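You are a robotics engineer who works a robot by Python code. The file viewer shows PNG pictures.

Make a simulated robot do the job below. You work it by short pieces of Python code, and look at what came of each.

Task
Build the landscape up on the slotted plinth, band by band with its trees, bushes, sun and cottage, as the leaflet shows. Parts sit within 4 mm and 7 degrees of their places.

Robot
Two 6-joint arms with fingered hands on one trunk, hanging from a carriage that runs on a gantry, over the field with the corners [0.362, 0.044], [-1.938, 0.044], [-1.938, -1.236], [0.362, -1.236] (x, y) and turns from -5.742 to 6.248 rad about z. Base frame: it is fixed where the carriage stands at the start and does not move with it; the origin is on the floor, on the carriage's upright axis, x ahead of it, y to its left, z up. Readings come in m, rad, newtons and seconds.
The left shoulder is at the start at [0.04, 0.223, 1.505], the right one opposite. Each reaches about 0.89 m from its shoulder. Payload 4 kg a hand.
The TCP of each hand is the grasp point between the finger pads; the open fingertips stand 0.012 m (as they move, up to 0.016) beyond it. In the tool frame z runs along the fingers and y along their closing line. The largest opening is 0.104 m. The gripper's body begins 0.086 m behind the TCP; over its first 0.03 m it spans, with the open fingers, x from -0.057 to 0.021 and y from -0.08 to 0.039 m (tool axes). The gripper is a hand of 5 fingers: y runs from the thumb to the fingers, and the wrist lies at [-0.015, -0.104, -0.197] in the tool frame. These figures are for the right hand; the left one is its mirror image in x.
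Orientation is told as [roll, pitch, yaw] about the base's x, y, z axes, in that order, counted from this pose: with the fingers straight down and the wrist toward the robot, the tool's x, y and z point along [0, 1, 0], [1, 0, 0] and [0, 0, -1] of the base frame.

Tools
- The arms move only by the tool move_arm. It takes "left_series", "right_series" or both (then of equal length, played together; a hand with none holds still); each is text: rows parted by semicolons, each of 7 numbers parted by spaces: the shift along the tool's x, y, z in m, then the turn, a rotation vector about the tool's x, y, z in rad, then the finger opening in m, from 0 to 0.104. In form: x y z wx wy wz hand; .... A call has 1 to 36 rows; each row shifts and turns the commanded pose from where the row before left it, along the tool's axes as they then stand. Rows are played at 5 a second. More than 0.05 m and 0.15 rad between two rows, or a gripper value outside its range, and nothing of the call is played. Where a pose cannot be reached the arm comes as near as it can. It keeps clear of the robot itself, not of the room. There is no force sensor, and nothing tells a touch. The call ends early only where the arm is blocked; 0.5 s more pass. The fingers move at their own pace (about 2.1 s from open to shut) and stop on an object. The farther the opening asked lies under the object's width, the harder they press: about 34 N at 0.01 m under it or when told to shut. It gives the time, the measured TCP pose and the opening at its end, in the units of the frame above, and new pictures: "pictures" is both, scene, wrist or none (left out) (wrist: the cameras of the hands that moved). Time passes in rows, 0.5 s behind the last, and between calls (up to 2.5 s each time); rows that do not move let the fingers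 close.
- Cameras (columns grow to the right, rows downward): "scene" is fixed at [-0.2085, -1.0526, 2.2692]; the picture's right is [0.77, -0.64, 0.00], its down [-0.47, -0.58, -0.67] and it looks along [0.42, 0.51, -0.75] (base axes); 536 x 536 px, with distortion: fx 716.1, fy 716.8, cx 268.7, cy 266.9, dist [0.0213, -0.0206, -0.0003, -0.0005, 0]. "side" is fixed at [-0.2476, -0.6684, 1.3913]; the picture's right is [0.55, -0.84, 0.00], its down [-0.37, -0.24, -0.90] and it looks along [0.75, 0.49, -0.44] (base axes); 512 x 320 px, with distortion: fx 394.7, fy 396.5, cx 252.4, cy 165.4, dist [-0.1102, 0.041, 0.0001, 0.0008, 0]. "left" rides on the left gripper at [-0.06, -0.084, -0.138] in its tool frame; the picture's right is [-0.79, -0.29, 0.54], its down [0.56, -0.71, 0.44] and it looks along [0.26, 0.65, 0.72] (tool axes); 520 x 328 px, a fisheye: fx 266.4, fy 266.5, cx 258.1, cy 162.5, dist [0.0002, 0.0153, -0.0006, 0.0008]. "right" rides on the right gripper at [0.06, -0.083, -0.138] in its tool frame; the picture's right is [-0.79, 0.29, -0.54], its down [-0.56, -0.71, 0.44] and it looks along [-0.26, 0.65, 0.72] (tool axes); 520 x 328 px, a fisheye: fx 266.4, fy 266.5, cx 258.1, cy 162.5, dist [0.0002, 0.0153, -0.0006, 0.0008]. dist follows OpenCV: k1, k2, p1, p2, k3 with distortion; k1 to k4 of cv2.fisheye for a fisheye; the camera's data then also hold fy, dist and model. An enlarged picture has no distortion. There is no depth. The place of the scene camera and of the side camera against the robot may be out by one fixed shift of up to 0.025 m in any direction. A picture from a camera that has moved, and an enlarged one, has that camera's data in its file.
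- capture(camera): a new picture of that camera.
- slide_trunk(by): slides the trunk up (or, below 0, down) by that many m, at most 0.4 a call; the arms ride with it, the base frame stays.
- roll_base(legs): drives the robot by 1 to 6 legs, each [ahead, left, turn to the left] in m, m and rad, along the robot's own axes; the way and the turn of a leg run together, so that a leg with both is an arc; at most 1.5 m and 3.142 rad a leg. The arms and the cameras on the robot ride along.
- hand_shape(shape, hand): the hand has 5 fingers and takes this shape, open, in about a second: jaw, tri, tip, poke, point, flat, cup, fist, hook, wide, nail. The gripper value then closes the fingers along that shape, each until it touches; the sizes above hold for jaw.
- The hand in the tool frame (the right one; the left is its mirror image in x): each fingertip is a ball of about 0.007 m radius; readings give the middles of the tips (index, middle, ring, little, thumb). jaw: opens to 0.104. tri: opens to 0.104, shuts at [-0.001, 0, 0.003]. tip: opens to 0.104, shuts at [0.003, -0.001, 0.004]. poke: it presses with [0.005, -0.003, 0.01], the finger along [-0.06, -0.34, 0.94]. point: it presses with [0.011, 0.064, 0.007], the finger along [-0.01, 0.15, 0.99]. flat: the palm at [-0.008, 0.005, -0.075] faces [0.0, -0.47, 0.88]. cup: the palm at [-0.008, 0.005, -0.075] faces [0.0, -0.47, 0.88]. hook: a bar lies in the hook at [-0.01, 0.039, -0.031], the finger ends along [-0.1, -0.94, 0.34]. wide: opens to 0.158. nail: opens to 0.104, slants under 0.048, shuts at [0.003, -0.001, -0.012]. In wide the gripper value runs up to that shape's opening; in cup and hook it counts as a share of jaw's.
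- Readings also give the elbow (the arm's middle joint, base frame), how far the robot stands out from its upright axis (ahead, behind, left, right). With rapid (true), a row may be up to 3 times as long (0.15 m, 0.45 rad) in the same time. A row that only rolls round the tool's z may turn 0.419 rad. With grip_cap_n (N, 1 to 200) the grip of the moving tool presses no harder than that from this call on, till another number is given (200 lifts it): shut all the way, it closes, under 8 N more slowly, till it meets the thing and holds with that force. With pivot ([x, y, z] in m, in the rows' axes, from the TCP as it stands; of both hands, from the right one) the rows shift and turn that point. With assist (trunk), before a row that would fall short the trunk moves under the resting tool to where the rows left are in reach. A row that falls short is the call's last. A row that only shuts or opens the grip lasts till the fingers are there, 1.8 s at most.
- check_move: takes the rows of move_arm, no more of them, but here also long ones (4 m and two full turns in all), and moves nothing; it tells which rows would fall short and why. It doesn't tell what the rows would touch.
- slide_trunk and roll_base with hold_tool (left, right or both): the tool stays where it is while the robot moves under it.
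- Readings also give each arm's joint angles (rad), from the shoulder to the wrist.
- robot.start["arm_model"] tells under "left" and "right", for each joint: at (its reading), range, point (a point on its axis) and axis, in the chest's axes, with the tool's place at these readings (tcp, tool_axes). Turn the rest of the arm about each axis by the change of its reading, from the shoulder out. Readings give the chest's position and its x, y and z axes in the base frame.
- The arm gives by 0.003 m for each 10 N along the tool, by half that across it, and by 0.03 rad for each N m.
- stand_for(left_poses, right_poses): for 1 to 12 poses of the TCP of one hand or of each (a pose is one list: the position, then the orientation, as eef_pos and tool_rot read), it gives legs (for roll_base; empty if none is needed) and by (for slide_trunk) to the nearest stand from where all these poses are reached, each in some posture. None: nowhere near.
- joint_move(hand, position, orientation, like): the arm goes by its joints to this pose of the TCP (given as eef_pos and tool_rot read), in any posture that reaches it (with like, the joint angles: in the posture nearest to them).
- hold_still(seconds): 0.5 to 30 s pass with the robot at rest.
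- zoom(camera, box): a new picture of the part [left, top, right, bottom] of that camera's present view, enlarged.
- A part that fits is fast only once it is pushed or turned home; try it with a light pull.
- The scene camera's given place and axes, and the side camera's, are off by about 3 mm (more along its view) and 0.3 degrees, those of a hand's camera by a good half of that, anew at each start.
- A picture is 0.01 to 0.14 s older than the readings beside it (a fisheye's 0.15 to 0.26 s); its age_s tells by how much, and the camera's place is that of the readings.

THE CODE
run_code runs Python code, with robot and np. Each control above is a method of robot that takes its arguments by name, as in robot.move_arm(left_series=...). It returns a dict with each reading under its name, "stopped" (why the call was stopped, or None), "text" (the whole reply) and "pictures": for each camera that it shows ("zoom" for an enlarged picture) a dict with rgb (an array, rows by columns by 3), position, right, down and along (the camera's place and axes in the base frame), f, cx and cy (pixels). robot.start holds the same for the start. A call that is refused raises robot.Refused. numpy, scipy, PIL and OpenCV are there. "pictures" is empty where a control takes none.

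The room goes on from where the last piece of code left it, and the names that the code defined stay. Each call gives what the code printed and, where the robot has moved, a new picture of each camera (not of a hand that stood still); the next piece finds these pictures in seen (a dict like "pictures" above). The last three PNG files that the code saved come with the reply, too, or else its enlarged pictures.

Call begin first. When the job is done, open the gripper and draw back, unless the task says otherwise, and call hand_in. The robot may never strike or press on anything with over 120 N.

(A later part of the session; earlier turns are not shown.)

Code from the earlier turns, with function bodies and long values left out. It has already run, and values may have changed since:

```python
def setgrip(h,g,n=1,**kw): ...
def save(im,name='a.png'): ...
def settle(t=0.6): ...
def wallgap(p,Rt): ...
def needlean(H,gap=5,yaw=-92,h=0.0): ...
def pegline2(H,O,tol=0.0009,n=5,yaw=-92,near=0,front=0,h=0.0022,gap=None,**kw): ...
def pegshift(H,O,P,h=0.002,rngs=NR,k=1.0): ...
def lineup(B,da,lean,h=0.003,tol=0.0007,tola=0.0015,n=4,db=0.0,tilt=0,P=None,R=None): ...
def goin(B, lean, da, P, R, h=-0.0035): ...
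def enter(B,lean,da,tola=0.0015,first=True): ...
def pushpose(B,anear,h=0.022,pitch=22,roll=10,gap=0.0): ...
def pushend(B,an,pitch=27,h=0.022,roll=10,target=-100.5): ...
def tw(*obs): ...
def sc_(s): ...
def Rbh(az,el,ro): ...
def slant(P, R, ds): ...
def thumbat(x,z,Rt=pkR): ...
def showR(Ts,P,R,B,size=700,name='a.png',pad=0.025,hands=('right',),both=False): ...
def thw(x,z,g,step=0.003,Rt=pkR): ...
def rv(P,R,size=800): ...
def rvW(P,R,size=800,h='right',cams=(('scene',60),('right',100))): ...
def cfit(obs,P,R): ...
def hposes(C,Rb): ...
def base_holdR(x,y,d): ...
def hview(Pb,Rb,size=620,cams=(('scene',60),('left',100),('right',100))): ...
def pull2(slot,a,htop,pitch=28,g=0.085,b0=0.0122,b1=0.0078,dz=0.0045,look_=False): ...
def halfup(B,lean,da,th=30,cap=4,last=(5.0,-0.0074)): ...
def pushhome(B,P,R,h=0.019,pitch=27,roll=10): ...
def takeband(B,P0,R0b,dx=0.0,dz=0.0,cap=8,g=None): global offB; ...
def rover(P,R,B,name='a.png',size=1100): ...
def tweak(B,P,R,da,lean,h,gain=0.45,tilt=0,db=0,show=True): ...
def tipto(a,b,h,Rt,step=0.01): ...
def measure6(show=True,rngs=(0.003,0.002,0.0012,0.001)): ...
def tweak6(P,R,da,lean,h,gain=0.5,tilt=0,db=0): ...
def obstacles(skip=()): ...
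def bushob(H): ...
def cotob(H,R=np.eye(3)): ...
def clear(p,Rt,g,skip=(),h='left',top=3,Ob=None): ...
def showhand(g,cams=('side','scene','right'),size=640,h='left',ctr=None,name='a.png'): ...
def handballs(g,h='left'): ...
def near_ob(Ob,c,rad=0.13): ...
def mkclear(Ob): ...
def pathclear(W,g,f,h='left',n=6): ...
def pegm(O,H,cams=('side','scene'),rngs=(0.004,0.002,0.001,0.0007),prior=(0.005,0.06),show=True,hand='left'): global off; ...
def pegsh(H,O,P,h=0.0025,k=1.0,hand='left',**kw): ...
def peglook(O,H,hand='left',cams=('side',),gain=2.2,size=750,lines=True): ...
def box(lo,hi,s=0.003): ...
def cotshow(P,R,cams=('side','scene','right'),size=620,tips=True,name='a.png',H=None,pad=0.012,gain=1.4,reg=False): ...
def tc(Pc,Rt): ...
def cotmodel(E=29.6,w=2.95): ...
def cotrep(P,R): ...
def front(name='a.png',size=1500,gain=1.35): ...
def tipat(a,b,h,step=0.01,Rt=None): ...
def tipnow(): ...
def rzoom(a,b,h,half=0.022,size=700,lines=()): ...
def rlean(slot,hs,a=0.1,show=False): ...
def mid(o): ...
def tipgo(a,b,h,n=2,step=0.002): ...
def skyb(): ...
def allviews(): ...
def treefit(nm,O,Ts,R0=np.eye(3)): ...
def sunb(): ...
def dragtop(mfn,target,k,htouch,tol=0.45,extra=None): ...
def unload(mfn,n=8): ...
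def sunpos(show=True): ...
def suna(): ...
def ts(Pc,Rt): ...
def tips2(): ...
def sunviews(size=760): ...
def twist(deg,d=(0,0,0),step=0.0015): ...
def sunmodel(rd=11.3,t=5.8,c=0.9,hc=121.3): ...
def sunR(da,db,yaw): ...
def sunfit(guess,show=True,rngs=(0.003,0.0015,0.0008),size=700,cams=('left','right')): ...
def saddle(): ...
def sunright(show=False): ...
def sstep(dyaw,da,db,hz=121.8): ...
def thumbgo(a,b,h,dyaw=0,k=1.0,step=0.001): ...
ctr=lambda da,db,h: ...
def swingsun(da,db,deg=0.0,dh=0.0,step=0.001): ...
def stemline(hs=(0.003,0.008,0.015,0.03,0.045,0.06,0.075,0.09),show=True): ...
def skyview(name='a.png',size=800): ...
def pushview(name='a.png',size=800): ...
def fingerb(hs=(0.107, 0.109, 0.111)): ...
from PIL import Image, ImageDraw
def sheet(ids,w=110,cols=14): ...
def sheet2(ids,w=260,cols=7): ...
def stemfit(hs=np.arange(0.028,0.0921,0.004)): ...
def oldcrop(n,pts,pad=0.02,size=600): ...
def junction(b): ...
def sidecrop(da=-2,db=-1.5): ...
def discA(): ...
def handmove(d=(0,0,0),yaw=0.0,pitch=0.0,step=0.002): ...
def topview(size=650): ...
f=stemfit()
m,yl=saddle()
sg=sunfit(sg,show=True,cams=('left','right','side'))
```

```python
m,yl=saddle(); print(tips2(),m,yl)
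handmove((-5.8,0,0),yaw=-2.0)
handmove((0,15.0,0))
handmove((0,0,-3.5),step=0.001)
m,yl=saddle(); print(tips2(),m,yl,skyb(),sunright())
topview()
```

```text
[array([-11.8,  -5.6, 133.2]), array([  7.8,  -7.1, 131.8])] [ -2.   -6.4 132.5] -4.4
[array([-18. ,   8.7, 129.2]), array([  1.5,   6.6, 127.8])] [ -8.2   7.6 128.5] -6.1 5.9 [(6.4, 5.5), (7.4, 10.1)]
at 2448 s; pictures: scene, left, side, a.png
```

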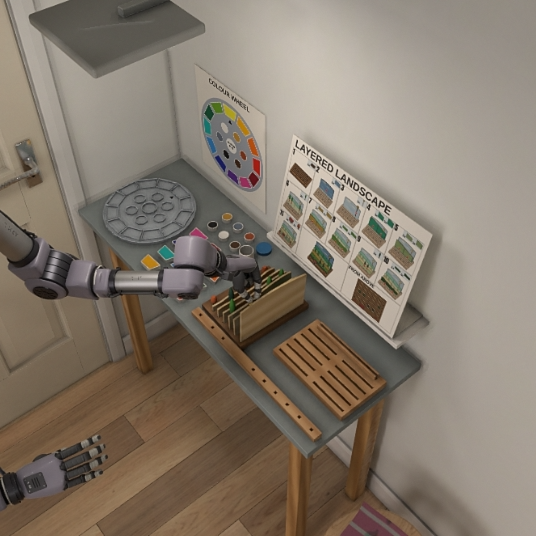

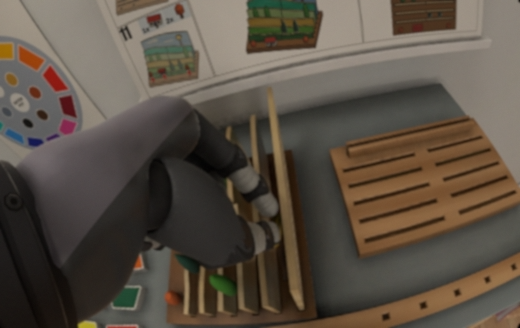

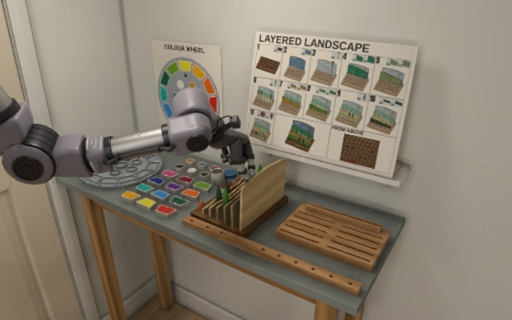

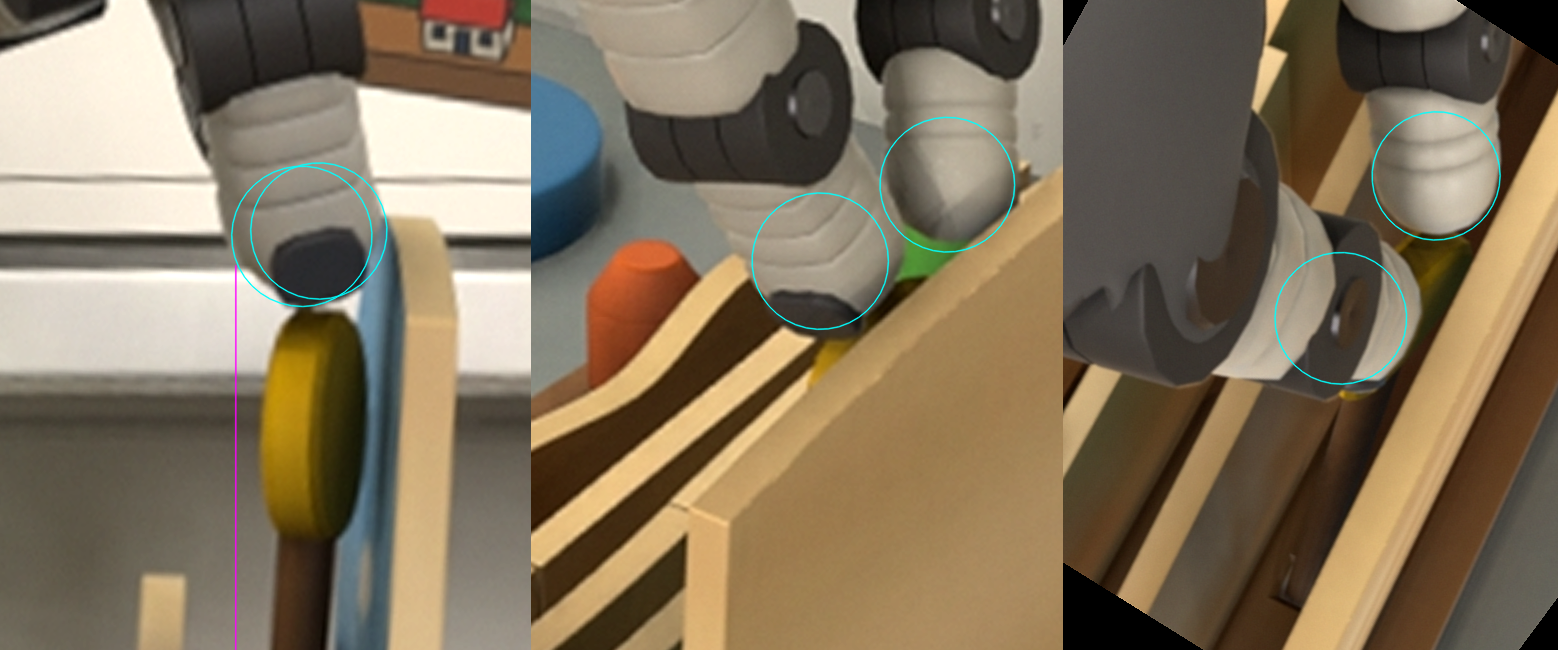

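```python
handmove((-1.0,0.8,0),step=0.0005)
handmove((0,0,-5.6),step=0.0006)
s0=sunright(); print(tips2(),skyb(),s0)
for k in range(3):
    handmove((0,-3.3,0),step=0.0007); s=sunright(); print(tips2(),s)
    if s[0][0]>s0[0][0]-1.2: print('not following'); break
    s0=s
topview()
```

```text
[array([-18.7,   8.8, 124. ]), array([  0.6,   6.7, 122.9])] 6.0 [(6.4, 5.4), (7.3, 10.3)]
[array([-19.4,   7. , 123.6]), array([ -0.1,   4.8, 122.5])] [(6.3, 5.3), (7.2, 10.5)]
not following
at 2454 s; pictures: scene, left, side, a.png
```

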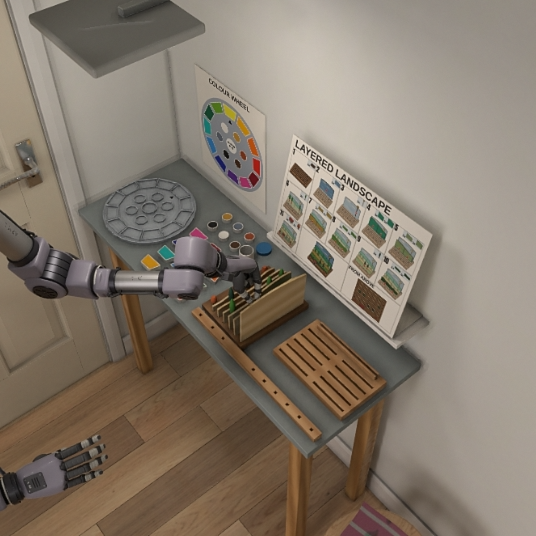

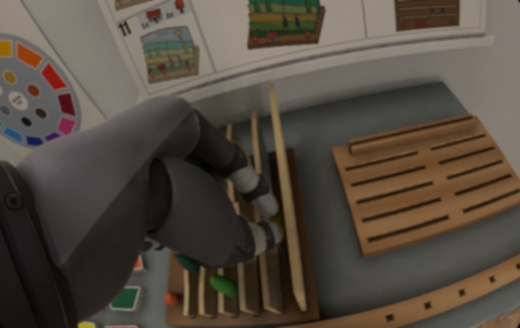

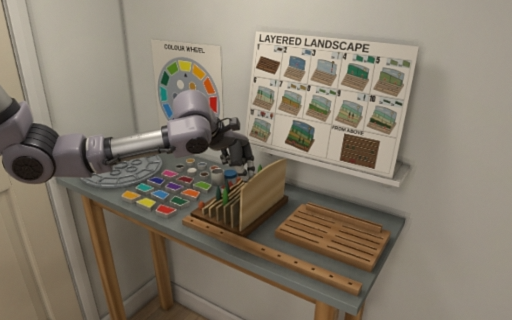

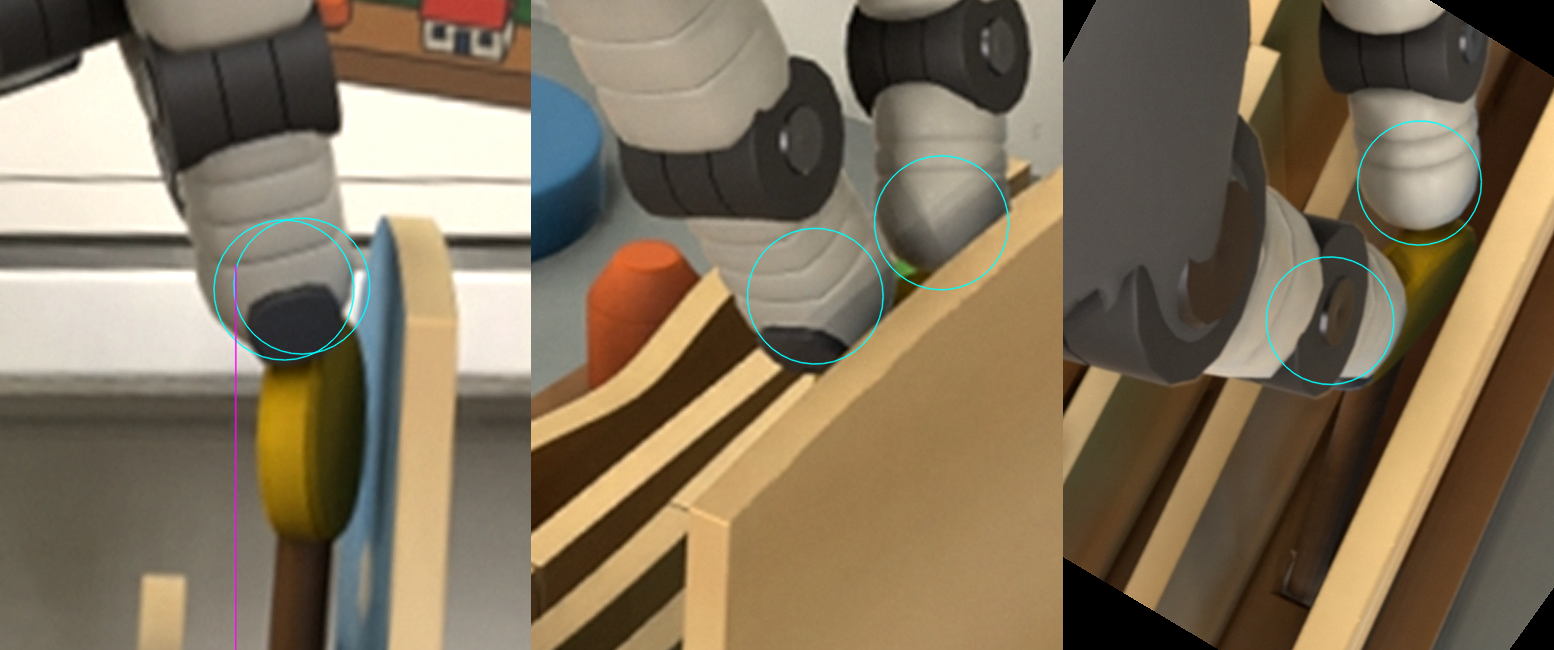

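```python
handmove((0,0,1.5),step=0.0007)
handmove((0,3.4,0),step=0.0007)
handmove((0,0,-3.6),step=0.0006)
s0=sunright(); print(tips2(),skyb(),s0)
handmove((0,-3.0,0),step=0.0007); s=sunright(); print(tips2(),s)
topview()
```

```text
[array([-21.6,   9.1, 122.1]), array([ -1.7,   7.5, 121. ])] 6.0 [(7.3, 5.0), (8.8, 10.7)]
[array([-21. ,   6.3, 123.4]), array([ -2. ,   4.7, 121.6])] [(5.9, 5.4), (6.8, 10.5)]
at 2461 s; pictures: scene, side, a.png
```

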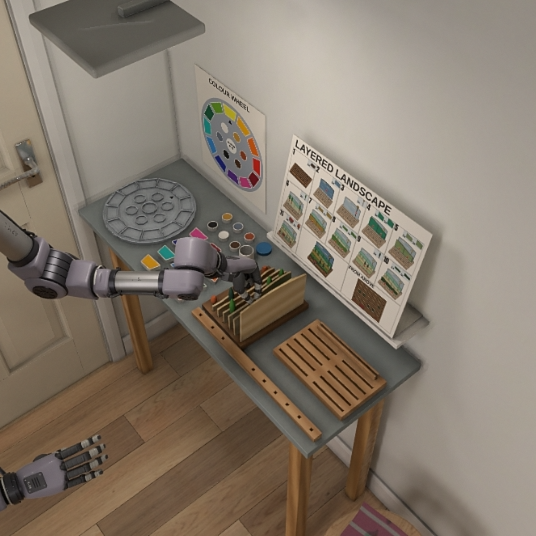

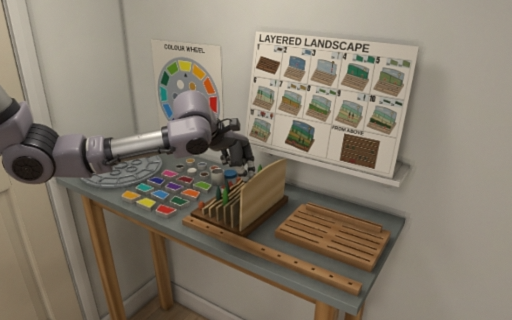

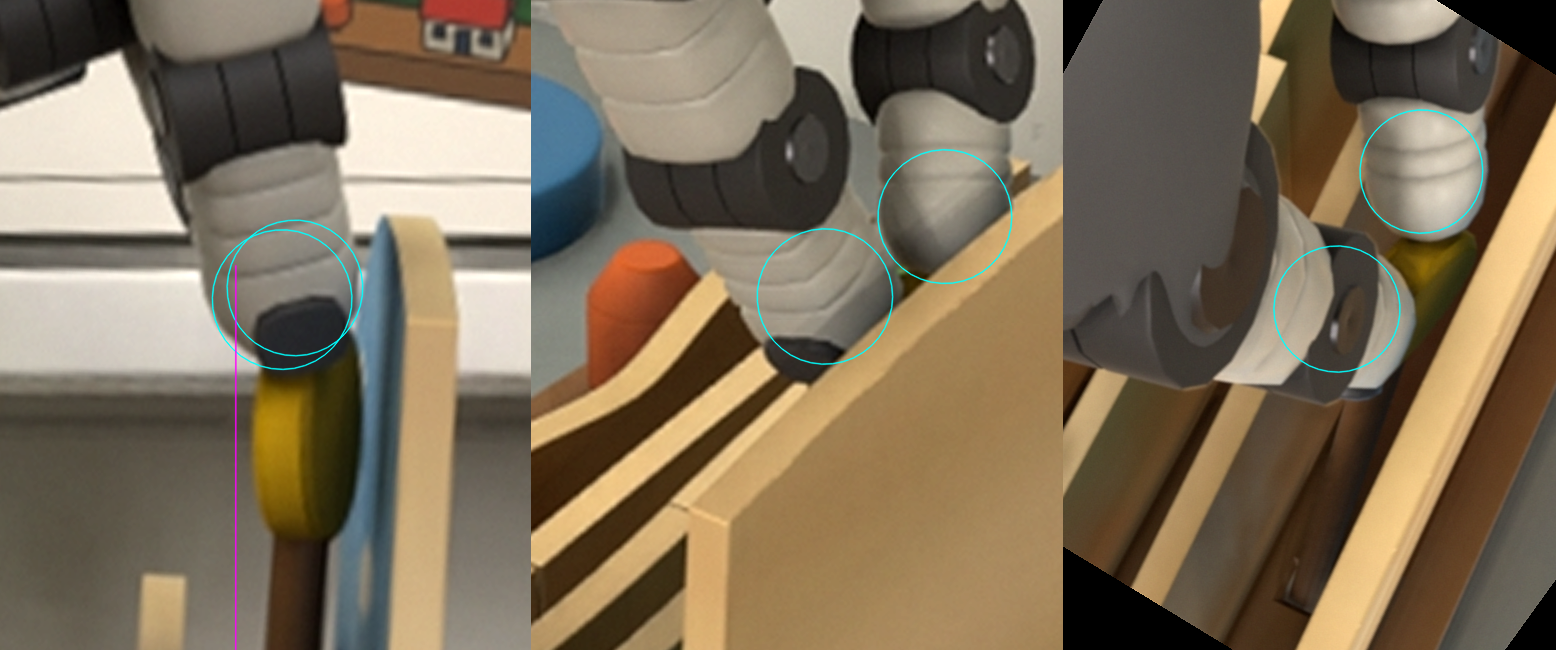

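```python
s0=s
for k in range(4):
    handmove((0.5,-3.0,0),step=0.0007); s=sunright(); print(tips2(),s)
    if s[0][0]>s0[0][0]-1.0: print('not following'); break
    s0=s
topview()
```

```text
[array([-16.3,   4.5, 122.3]), array([ -2.4,   1.8, 121.4])] [(7.7, 5.1), (9.4, 10.6)]
not following
at 2463 s; pictures: scene, left, side, a.png
```

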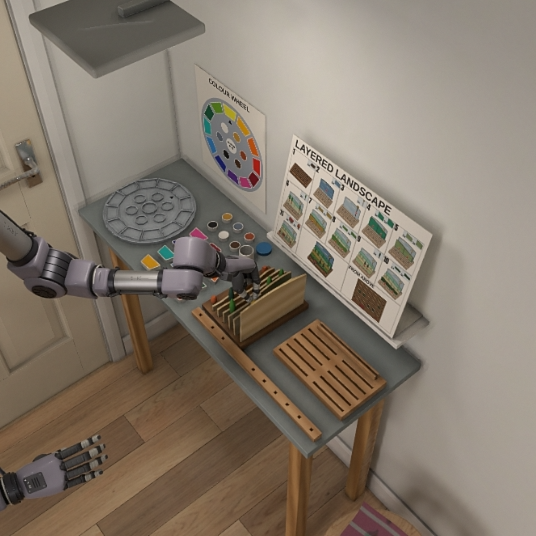

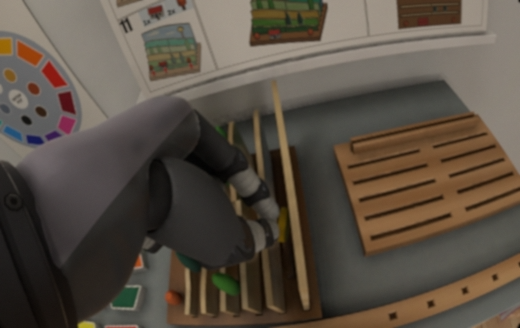

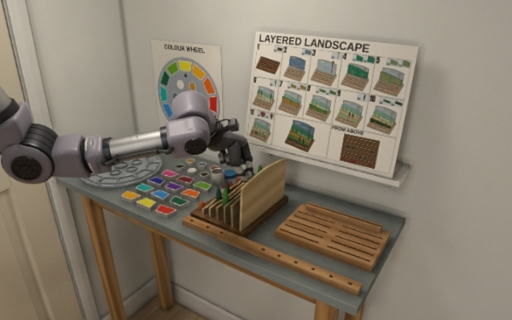

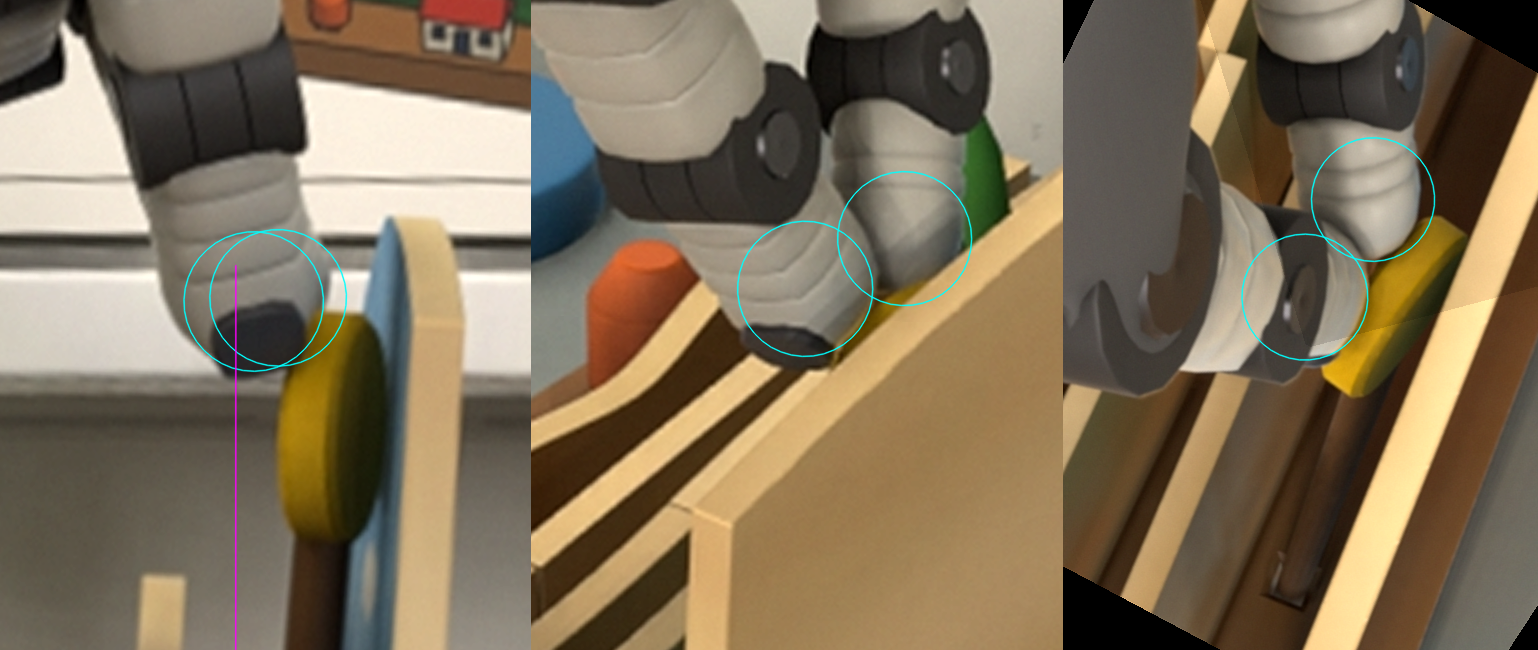

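```python
handmove((0,-3.0,0.5),step=0.0004)
handmove((0,-5.0,2),step=0.001)
r=setgrip('left',0.016); settle(0.5)
handmove((0,0,12),yaw=-6.0,pitch=-4.0)
print(tips2(),sunright(),skyb())
sg=sunfit((-9,8,-11),show=False,cams=('left','right','side'))
sg=sunfit(sg,show=True,cams=('left','right','side'))
```

```text
[array([-26.9,  -2.6, 135.6]), array([  3.8,  -5.6, 136.5])] [(7.3, 4.9), (8.8, 10.6)] 6.0
sun da,db,yaw (np.float64(-9.1), np.float64(9.5), -12.3) h 108.5 [20, 34, 0]
sun da,db,yaw (np.float64(-9.1), np.float64(9.5), -12.5) h 108.5 [21, 35, 6]
at 2471 s; pictures: scene, left, side, a.png
```

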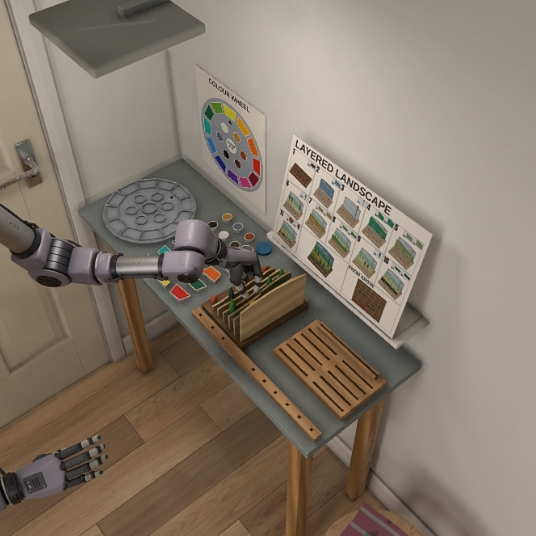

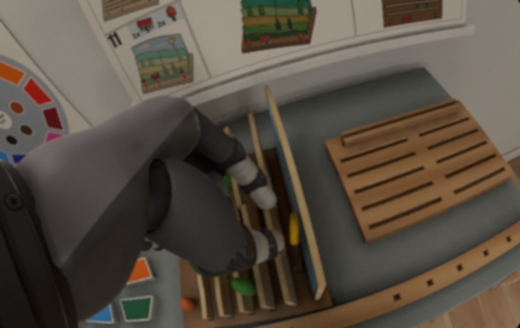

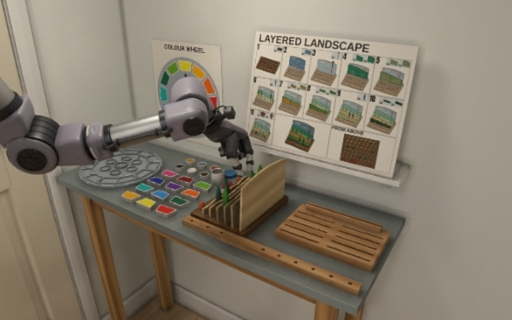

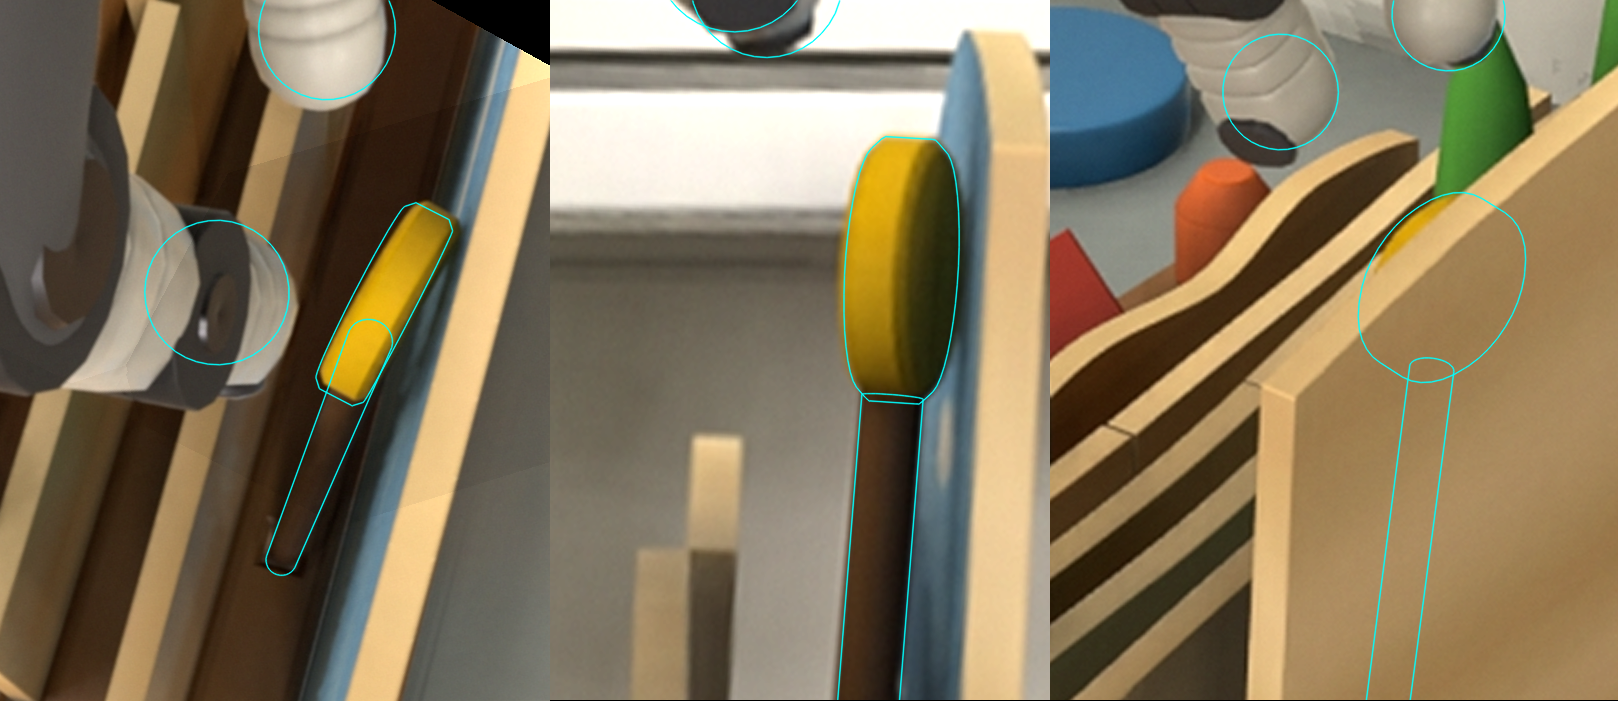

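```python
handmove((16.8,0,0),step=0.003)
handmove((0,11.2,0),step=0.002)
handmove((0,0,-6.0),step=0.001)
print(tips2(),sunright(),skyb())
topview()
```

```text
[array([ -8.6,   7.2, 129.8]), array([ 22.1,   4.2, 130.7])] [(7.3, 5.2), (8.8, 10.7)] 5.8
at 2478 s; pictures: scene, left, side, a.png
```

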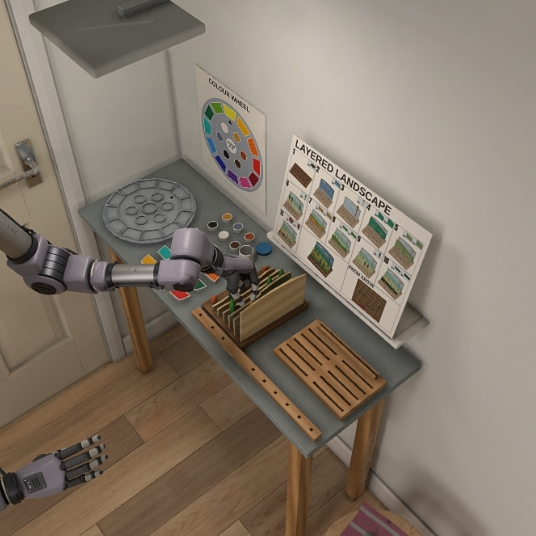

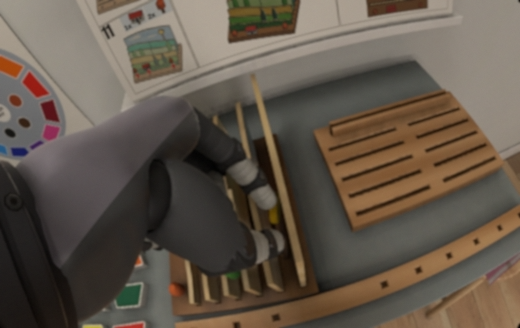

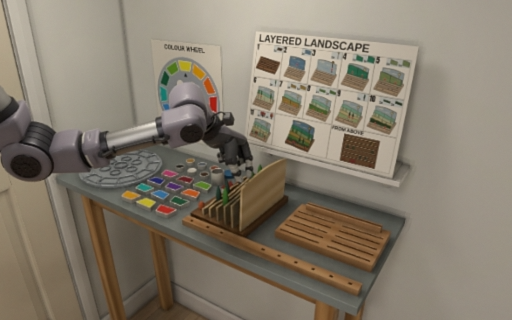

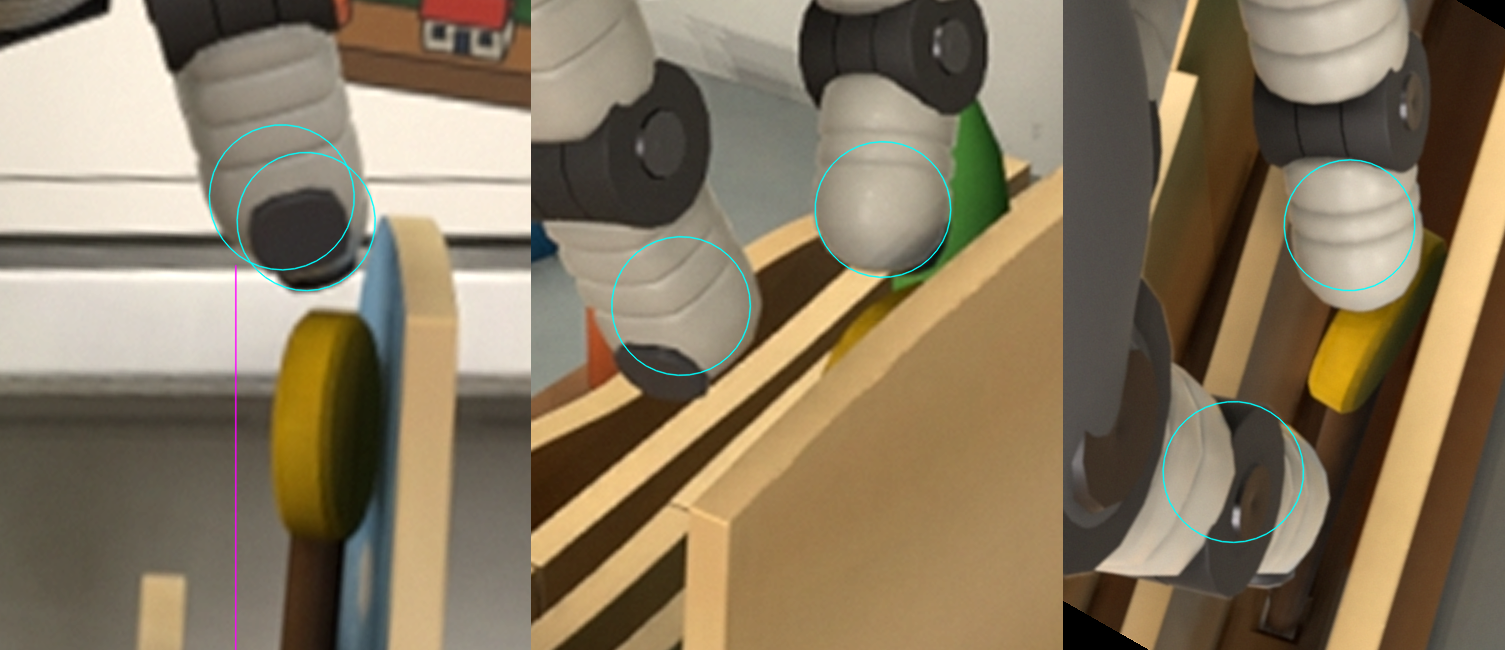

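```python
handmove((0,2.6,0),step=0.0005)
print(tips2(),skyb())
handmove((0,0,-3.4),step=0.0005)
s0=sunright(); print(tips2(),skyb(),s0)
topview(); im1=np.array(Image.open('a.png').convert('RGB'))
handmove((0,-3.0,0),step=0.0007); s=sunright(); print(tips2(),s)
topview(); im2=np.array(Image.open('a.png').convert('RGB'))
w=min(im1.shape[1],im2.shape[1]); save(np.vstack([im1[:,:w],im2[:,:w]]))
```

```text
[array([ -8.5,  10. , 129. ]), array([ 22.2,   7. , 129.9])] 5.8
[array([ -9.8,   9. , 129.1]), array([ 21.8,   6.4, 130.2])] 5.8 [(6.7, 5.1), (8.0, 10.6)]
[array([ -9.8,   7.4, 127.3]), array([ 21.8,   4.8, 128.4])] [(4.6, 5.5), (5.4, 10.6)]
at 2484 s; pictures: scene, side, a.png
```

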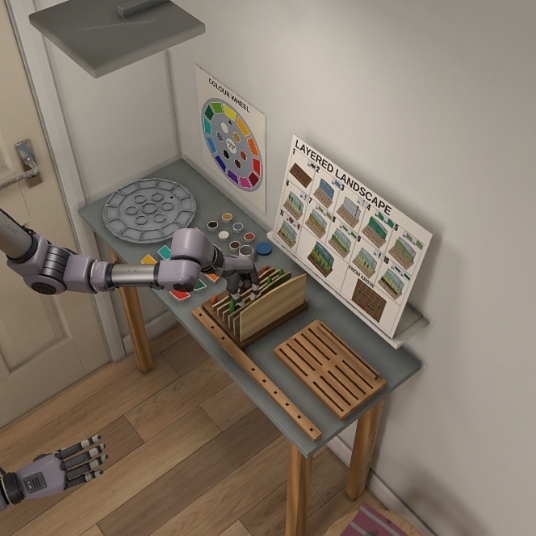

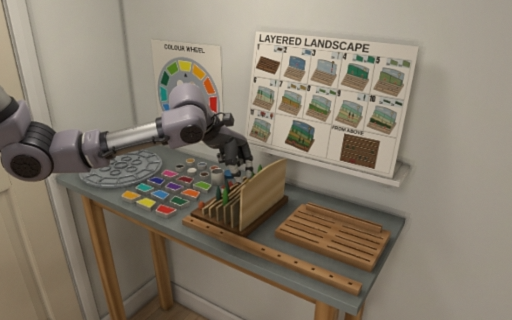

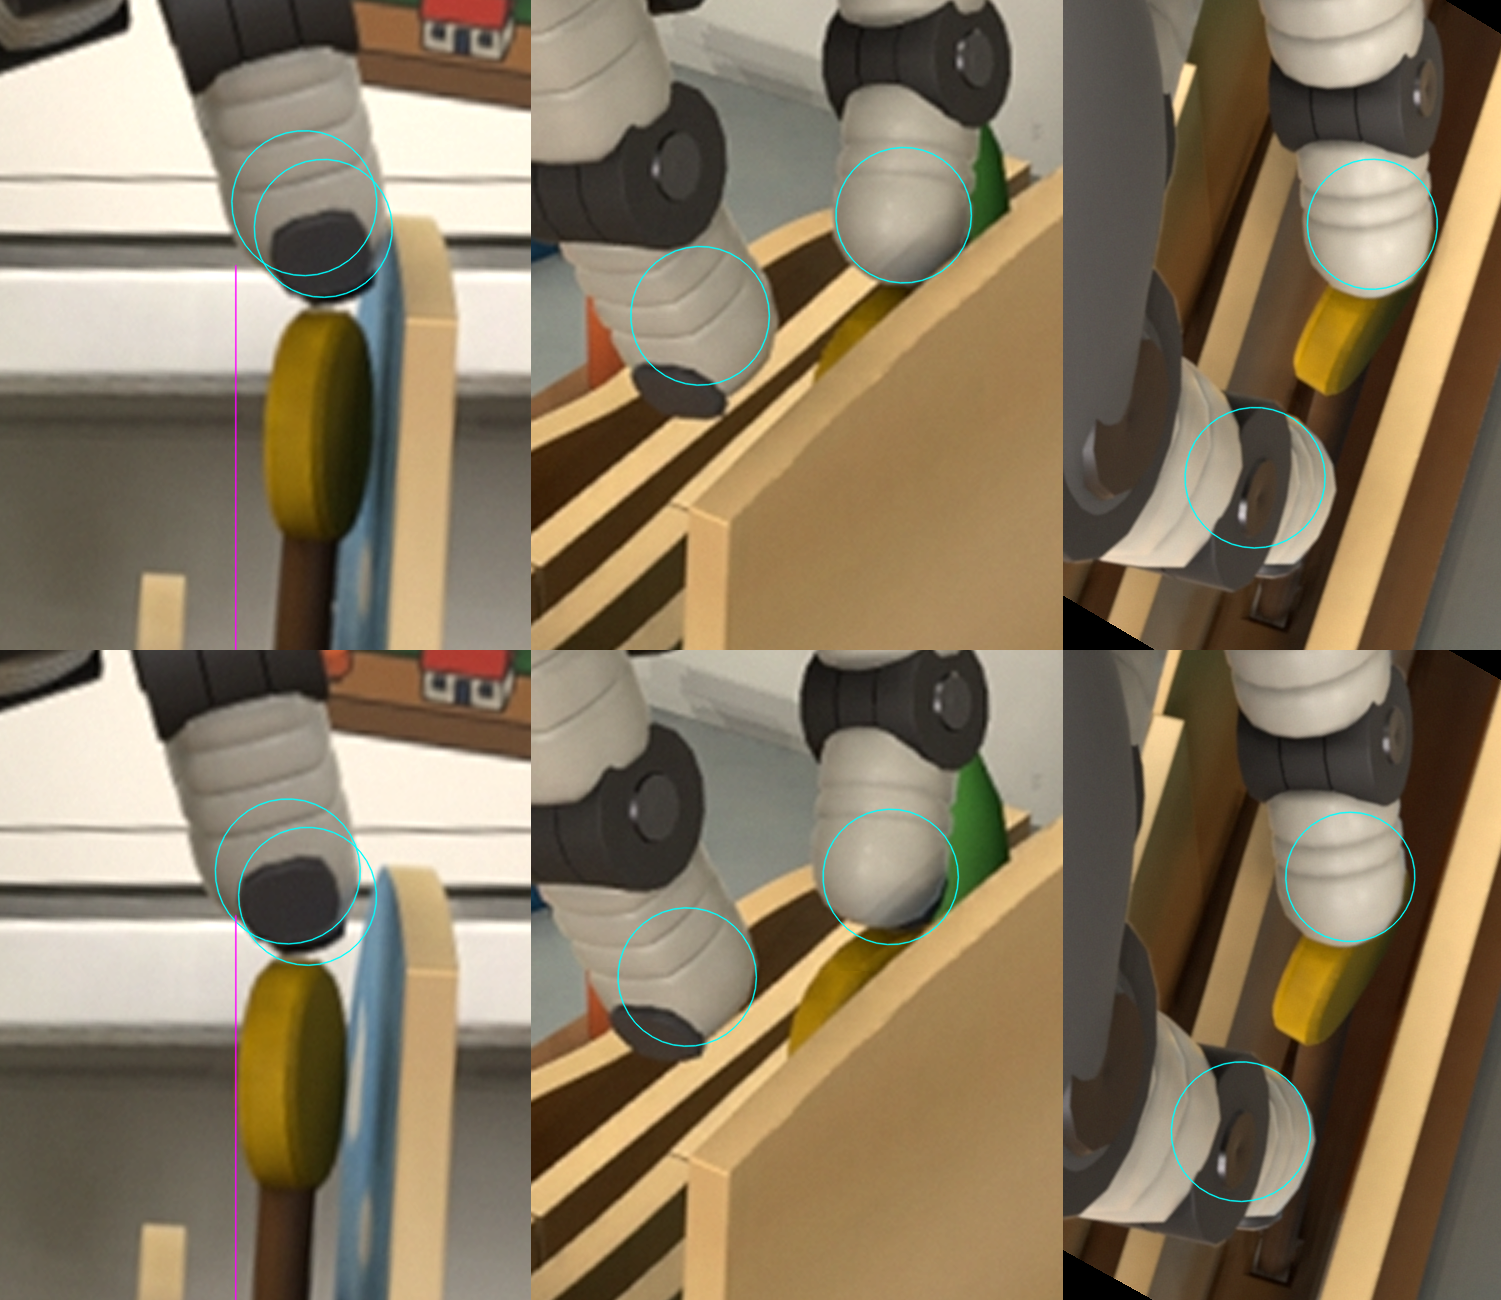

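```python
s0=s; ok=True
for k in range(4):
    handmove((0.4,-3.2,0),step=0.0007); s=sunright(); print(tips2(),s)
    if s[0][0]>s0[0][0]-1.0: print('not following'); ok=False; break
    s0=s
if ok:
    handmove((0,0,3.5),step=0.0004); handmove((0,0,5.0),step=0.002); settle(1.0)
s=sunright(); print(tips2(),s,skyb())
sg=sunfit((-8,s[1][0],-12),show=True,cams=('left','right','side'))
```

```text
[array([ -8.9,   3.4, 128.8]), array([ 21.2,   0.4, 129.6])] [(2.0, 5.6), (2.2, 11.1)]
[array([ -7.6,   0.5, 129.1]), array([ 22.5,  -2.5, 129.9])] [(-0.3, 5.8), (-0.4, 11.2)]
[array([ -6.9,  -1.9, 128.9]), array([ 23.2,  -4.9, 129.7])] [(-2.6, 5.4), (-3.4, 11.1)]
[array([ -6.3,  -6.3, 128.6]), array([ 24.2,  -9.2, 129.3])] [(-5.1, 5.4), (-6.3, 11.2)]
[array([ -6.1,  -6.6, 134.9]), array([ 24.4,  -9.5, 135.8])] [(-4.6, 5.6), (-5.8, 11.1)] 6.0
sun da,db,yaw (np.float64(-10.3), np.float64(-5.5), -11.0) h 108.4 [8, 38, 21]
at 2497 s; pictures: scene, left, side, a.png
```

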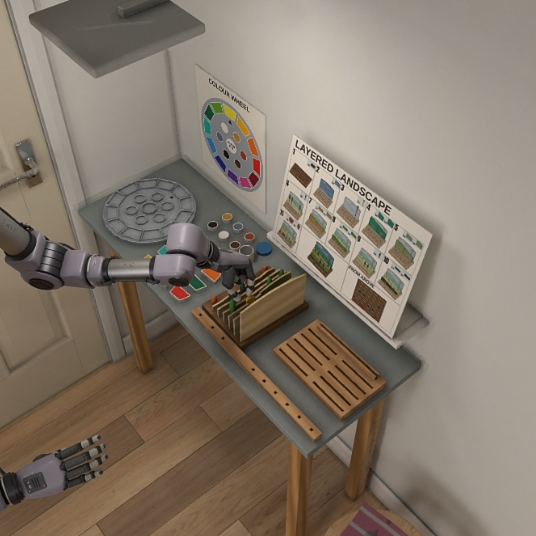

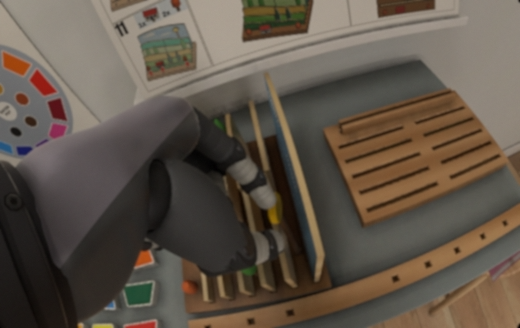

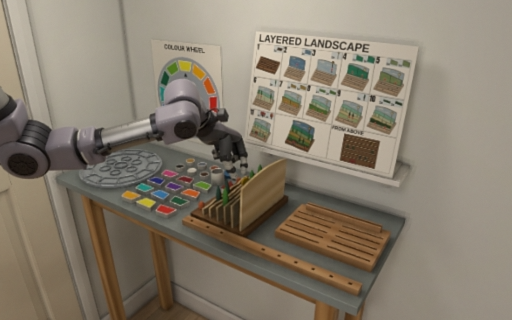

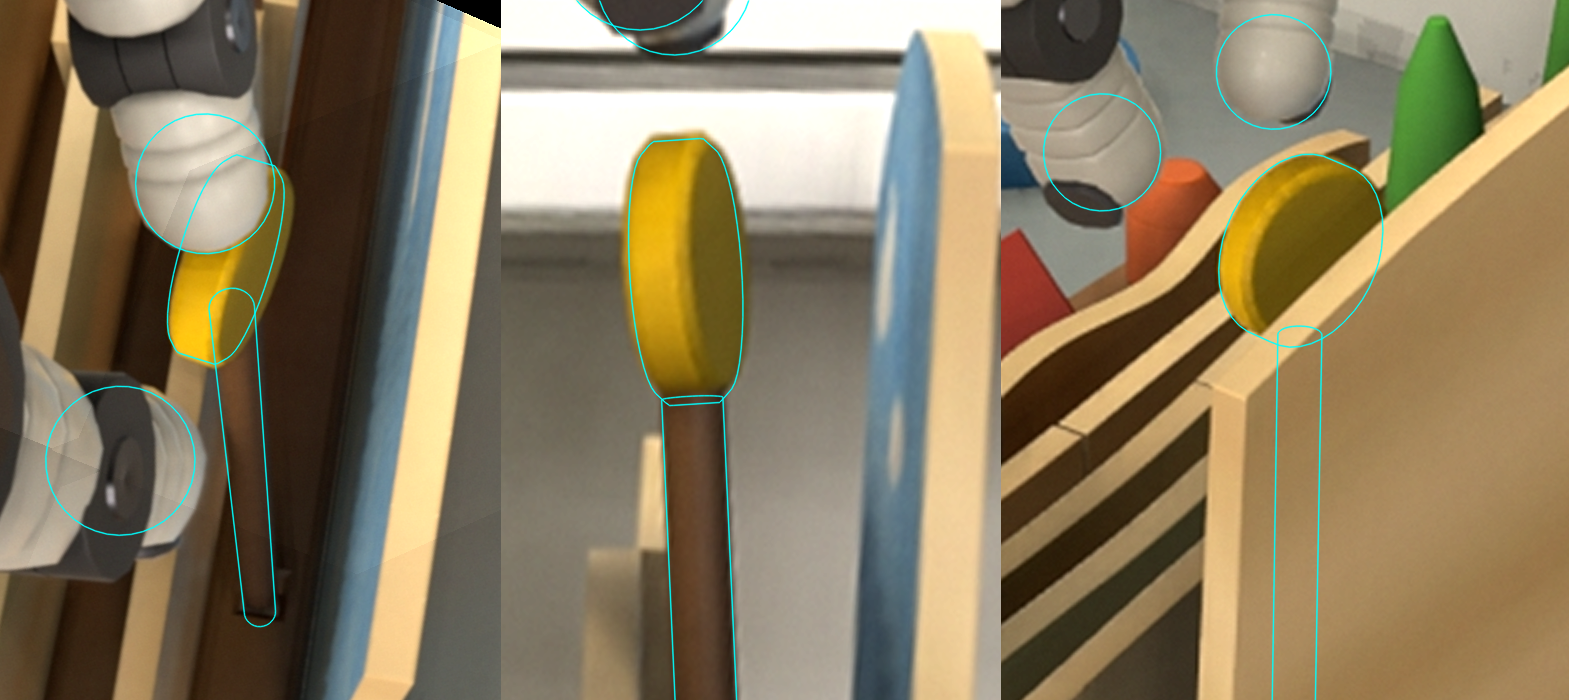

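```python
r=setgrip('left',0.036); settle(0.5)
m,yl=saddle(); print(tips2(),m,yl)
handmove((-10.3-m[0],-5.3-m[1],0),yaw=-8.0,pitch=3.0,step=0.003)
m,yl=saddle(); print(tips2(),m,yl)
handmove((0,0,122-m[2]),step=0.002)
m,yl=saddle(); print(tips2(),m,yl,sunright())
pushview(size=700)
```

```text
[array([-16. ,  -6.8, 133.2]), array([ 33.6,  -8. , 136.3])] [  8.8  -7.4 134.8] -1.4
[array([-35.5,  -0.2, 135.4]), array([ 13.5,  -8.6, 135.9])] [-11.   -4.4 135.6] -9.7
[array([-34.9,   0.9, 120.4]), array([ 14.2,  -7.5, 120.9])] [-10.4  -3.3 120.6] -9.7 [(-4.7, 5.7), (-5.8, 11.1)]
at 2504 s; pictures: scene, left, side, a.png
```

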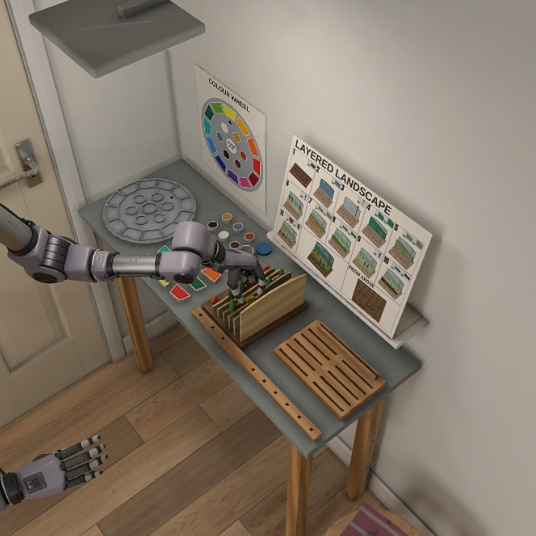

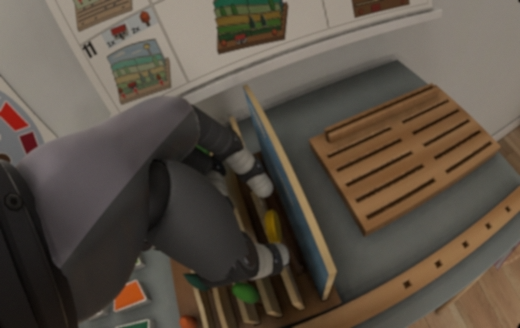

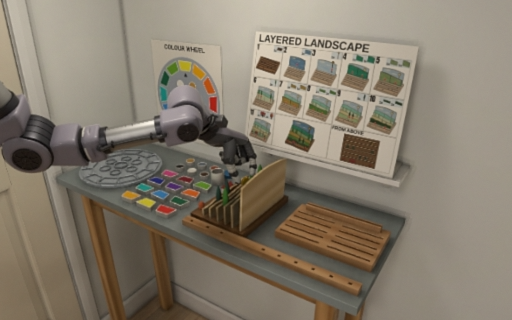

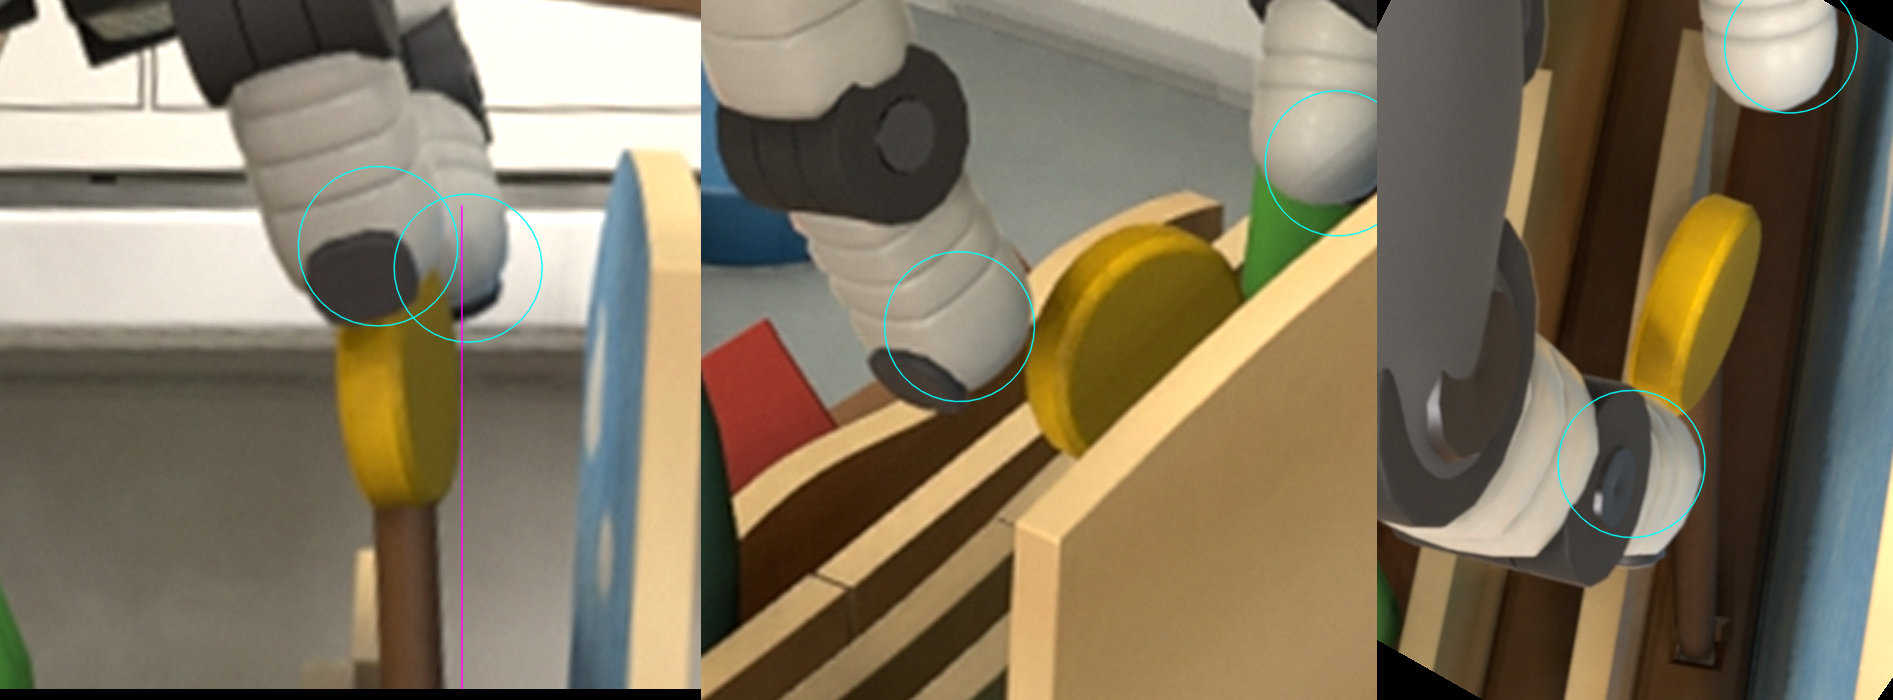

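```python
handmove((0,0.3,-8.5),yaw=-1.5,step=0.0015)
r=setgrip('left',0.027); settle(0.5)
m,yl=saddle(); print(tips2(),m,yl,sunright())
pushview(size=700)
```

```text
[array([-30.9,  -0.1, 111.2]), array([ 11.4,  -7.6, 112.1])] [ -9.8  -3.8 111.6] -10.1 [(-4.0, 5.6), (-0.9, 2.7)]
at 2508 s; pictures: scene, left, side, a.png
```

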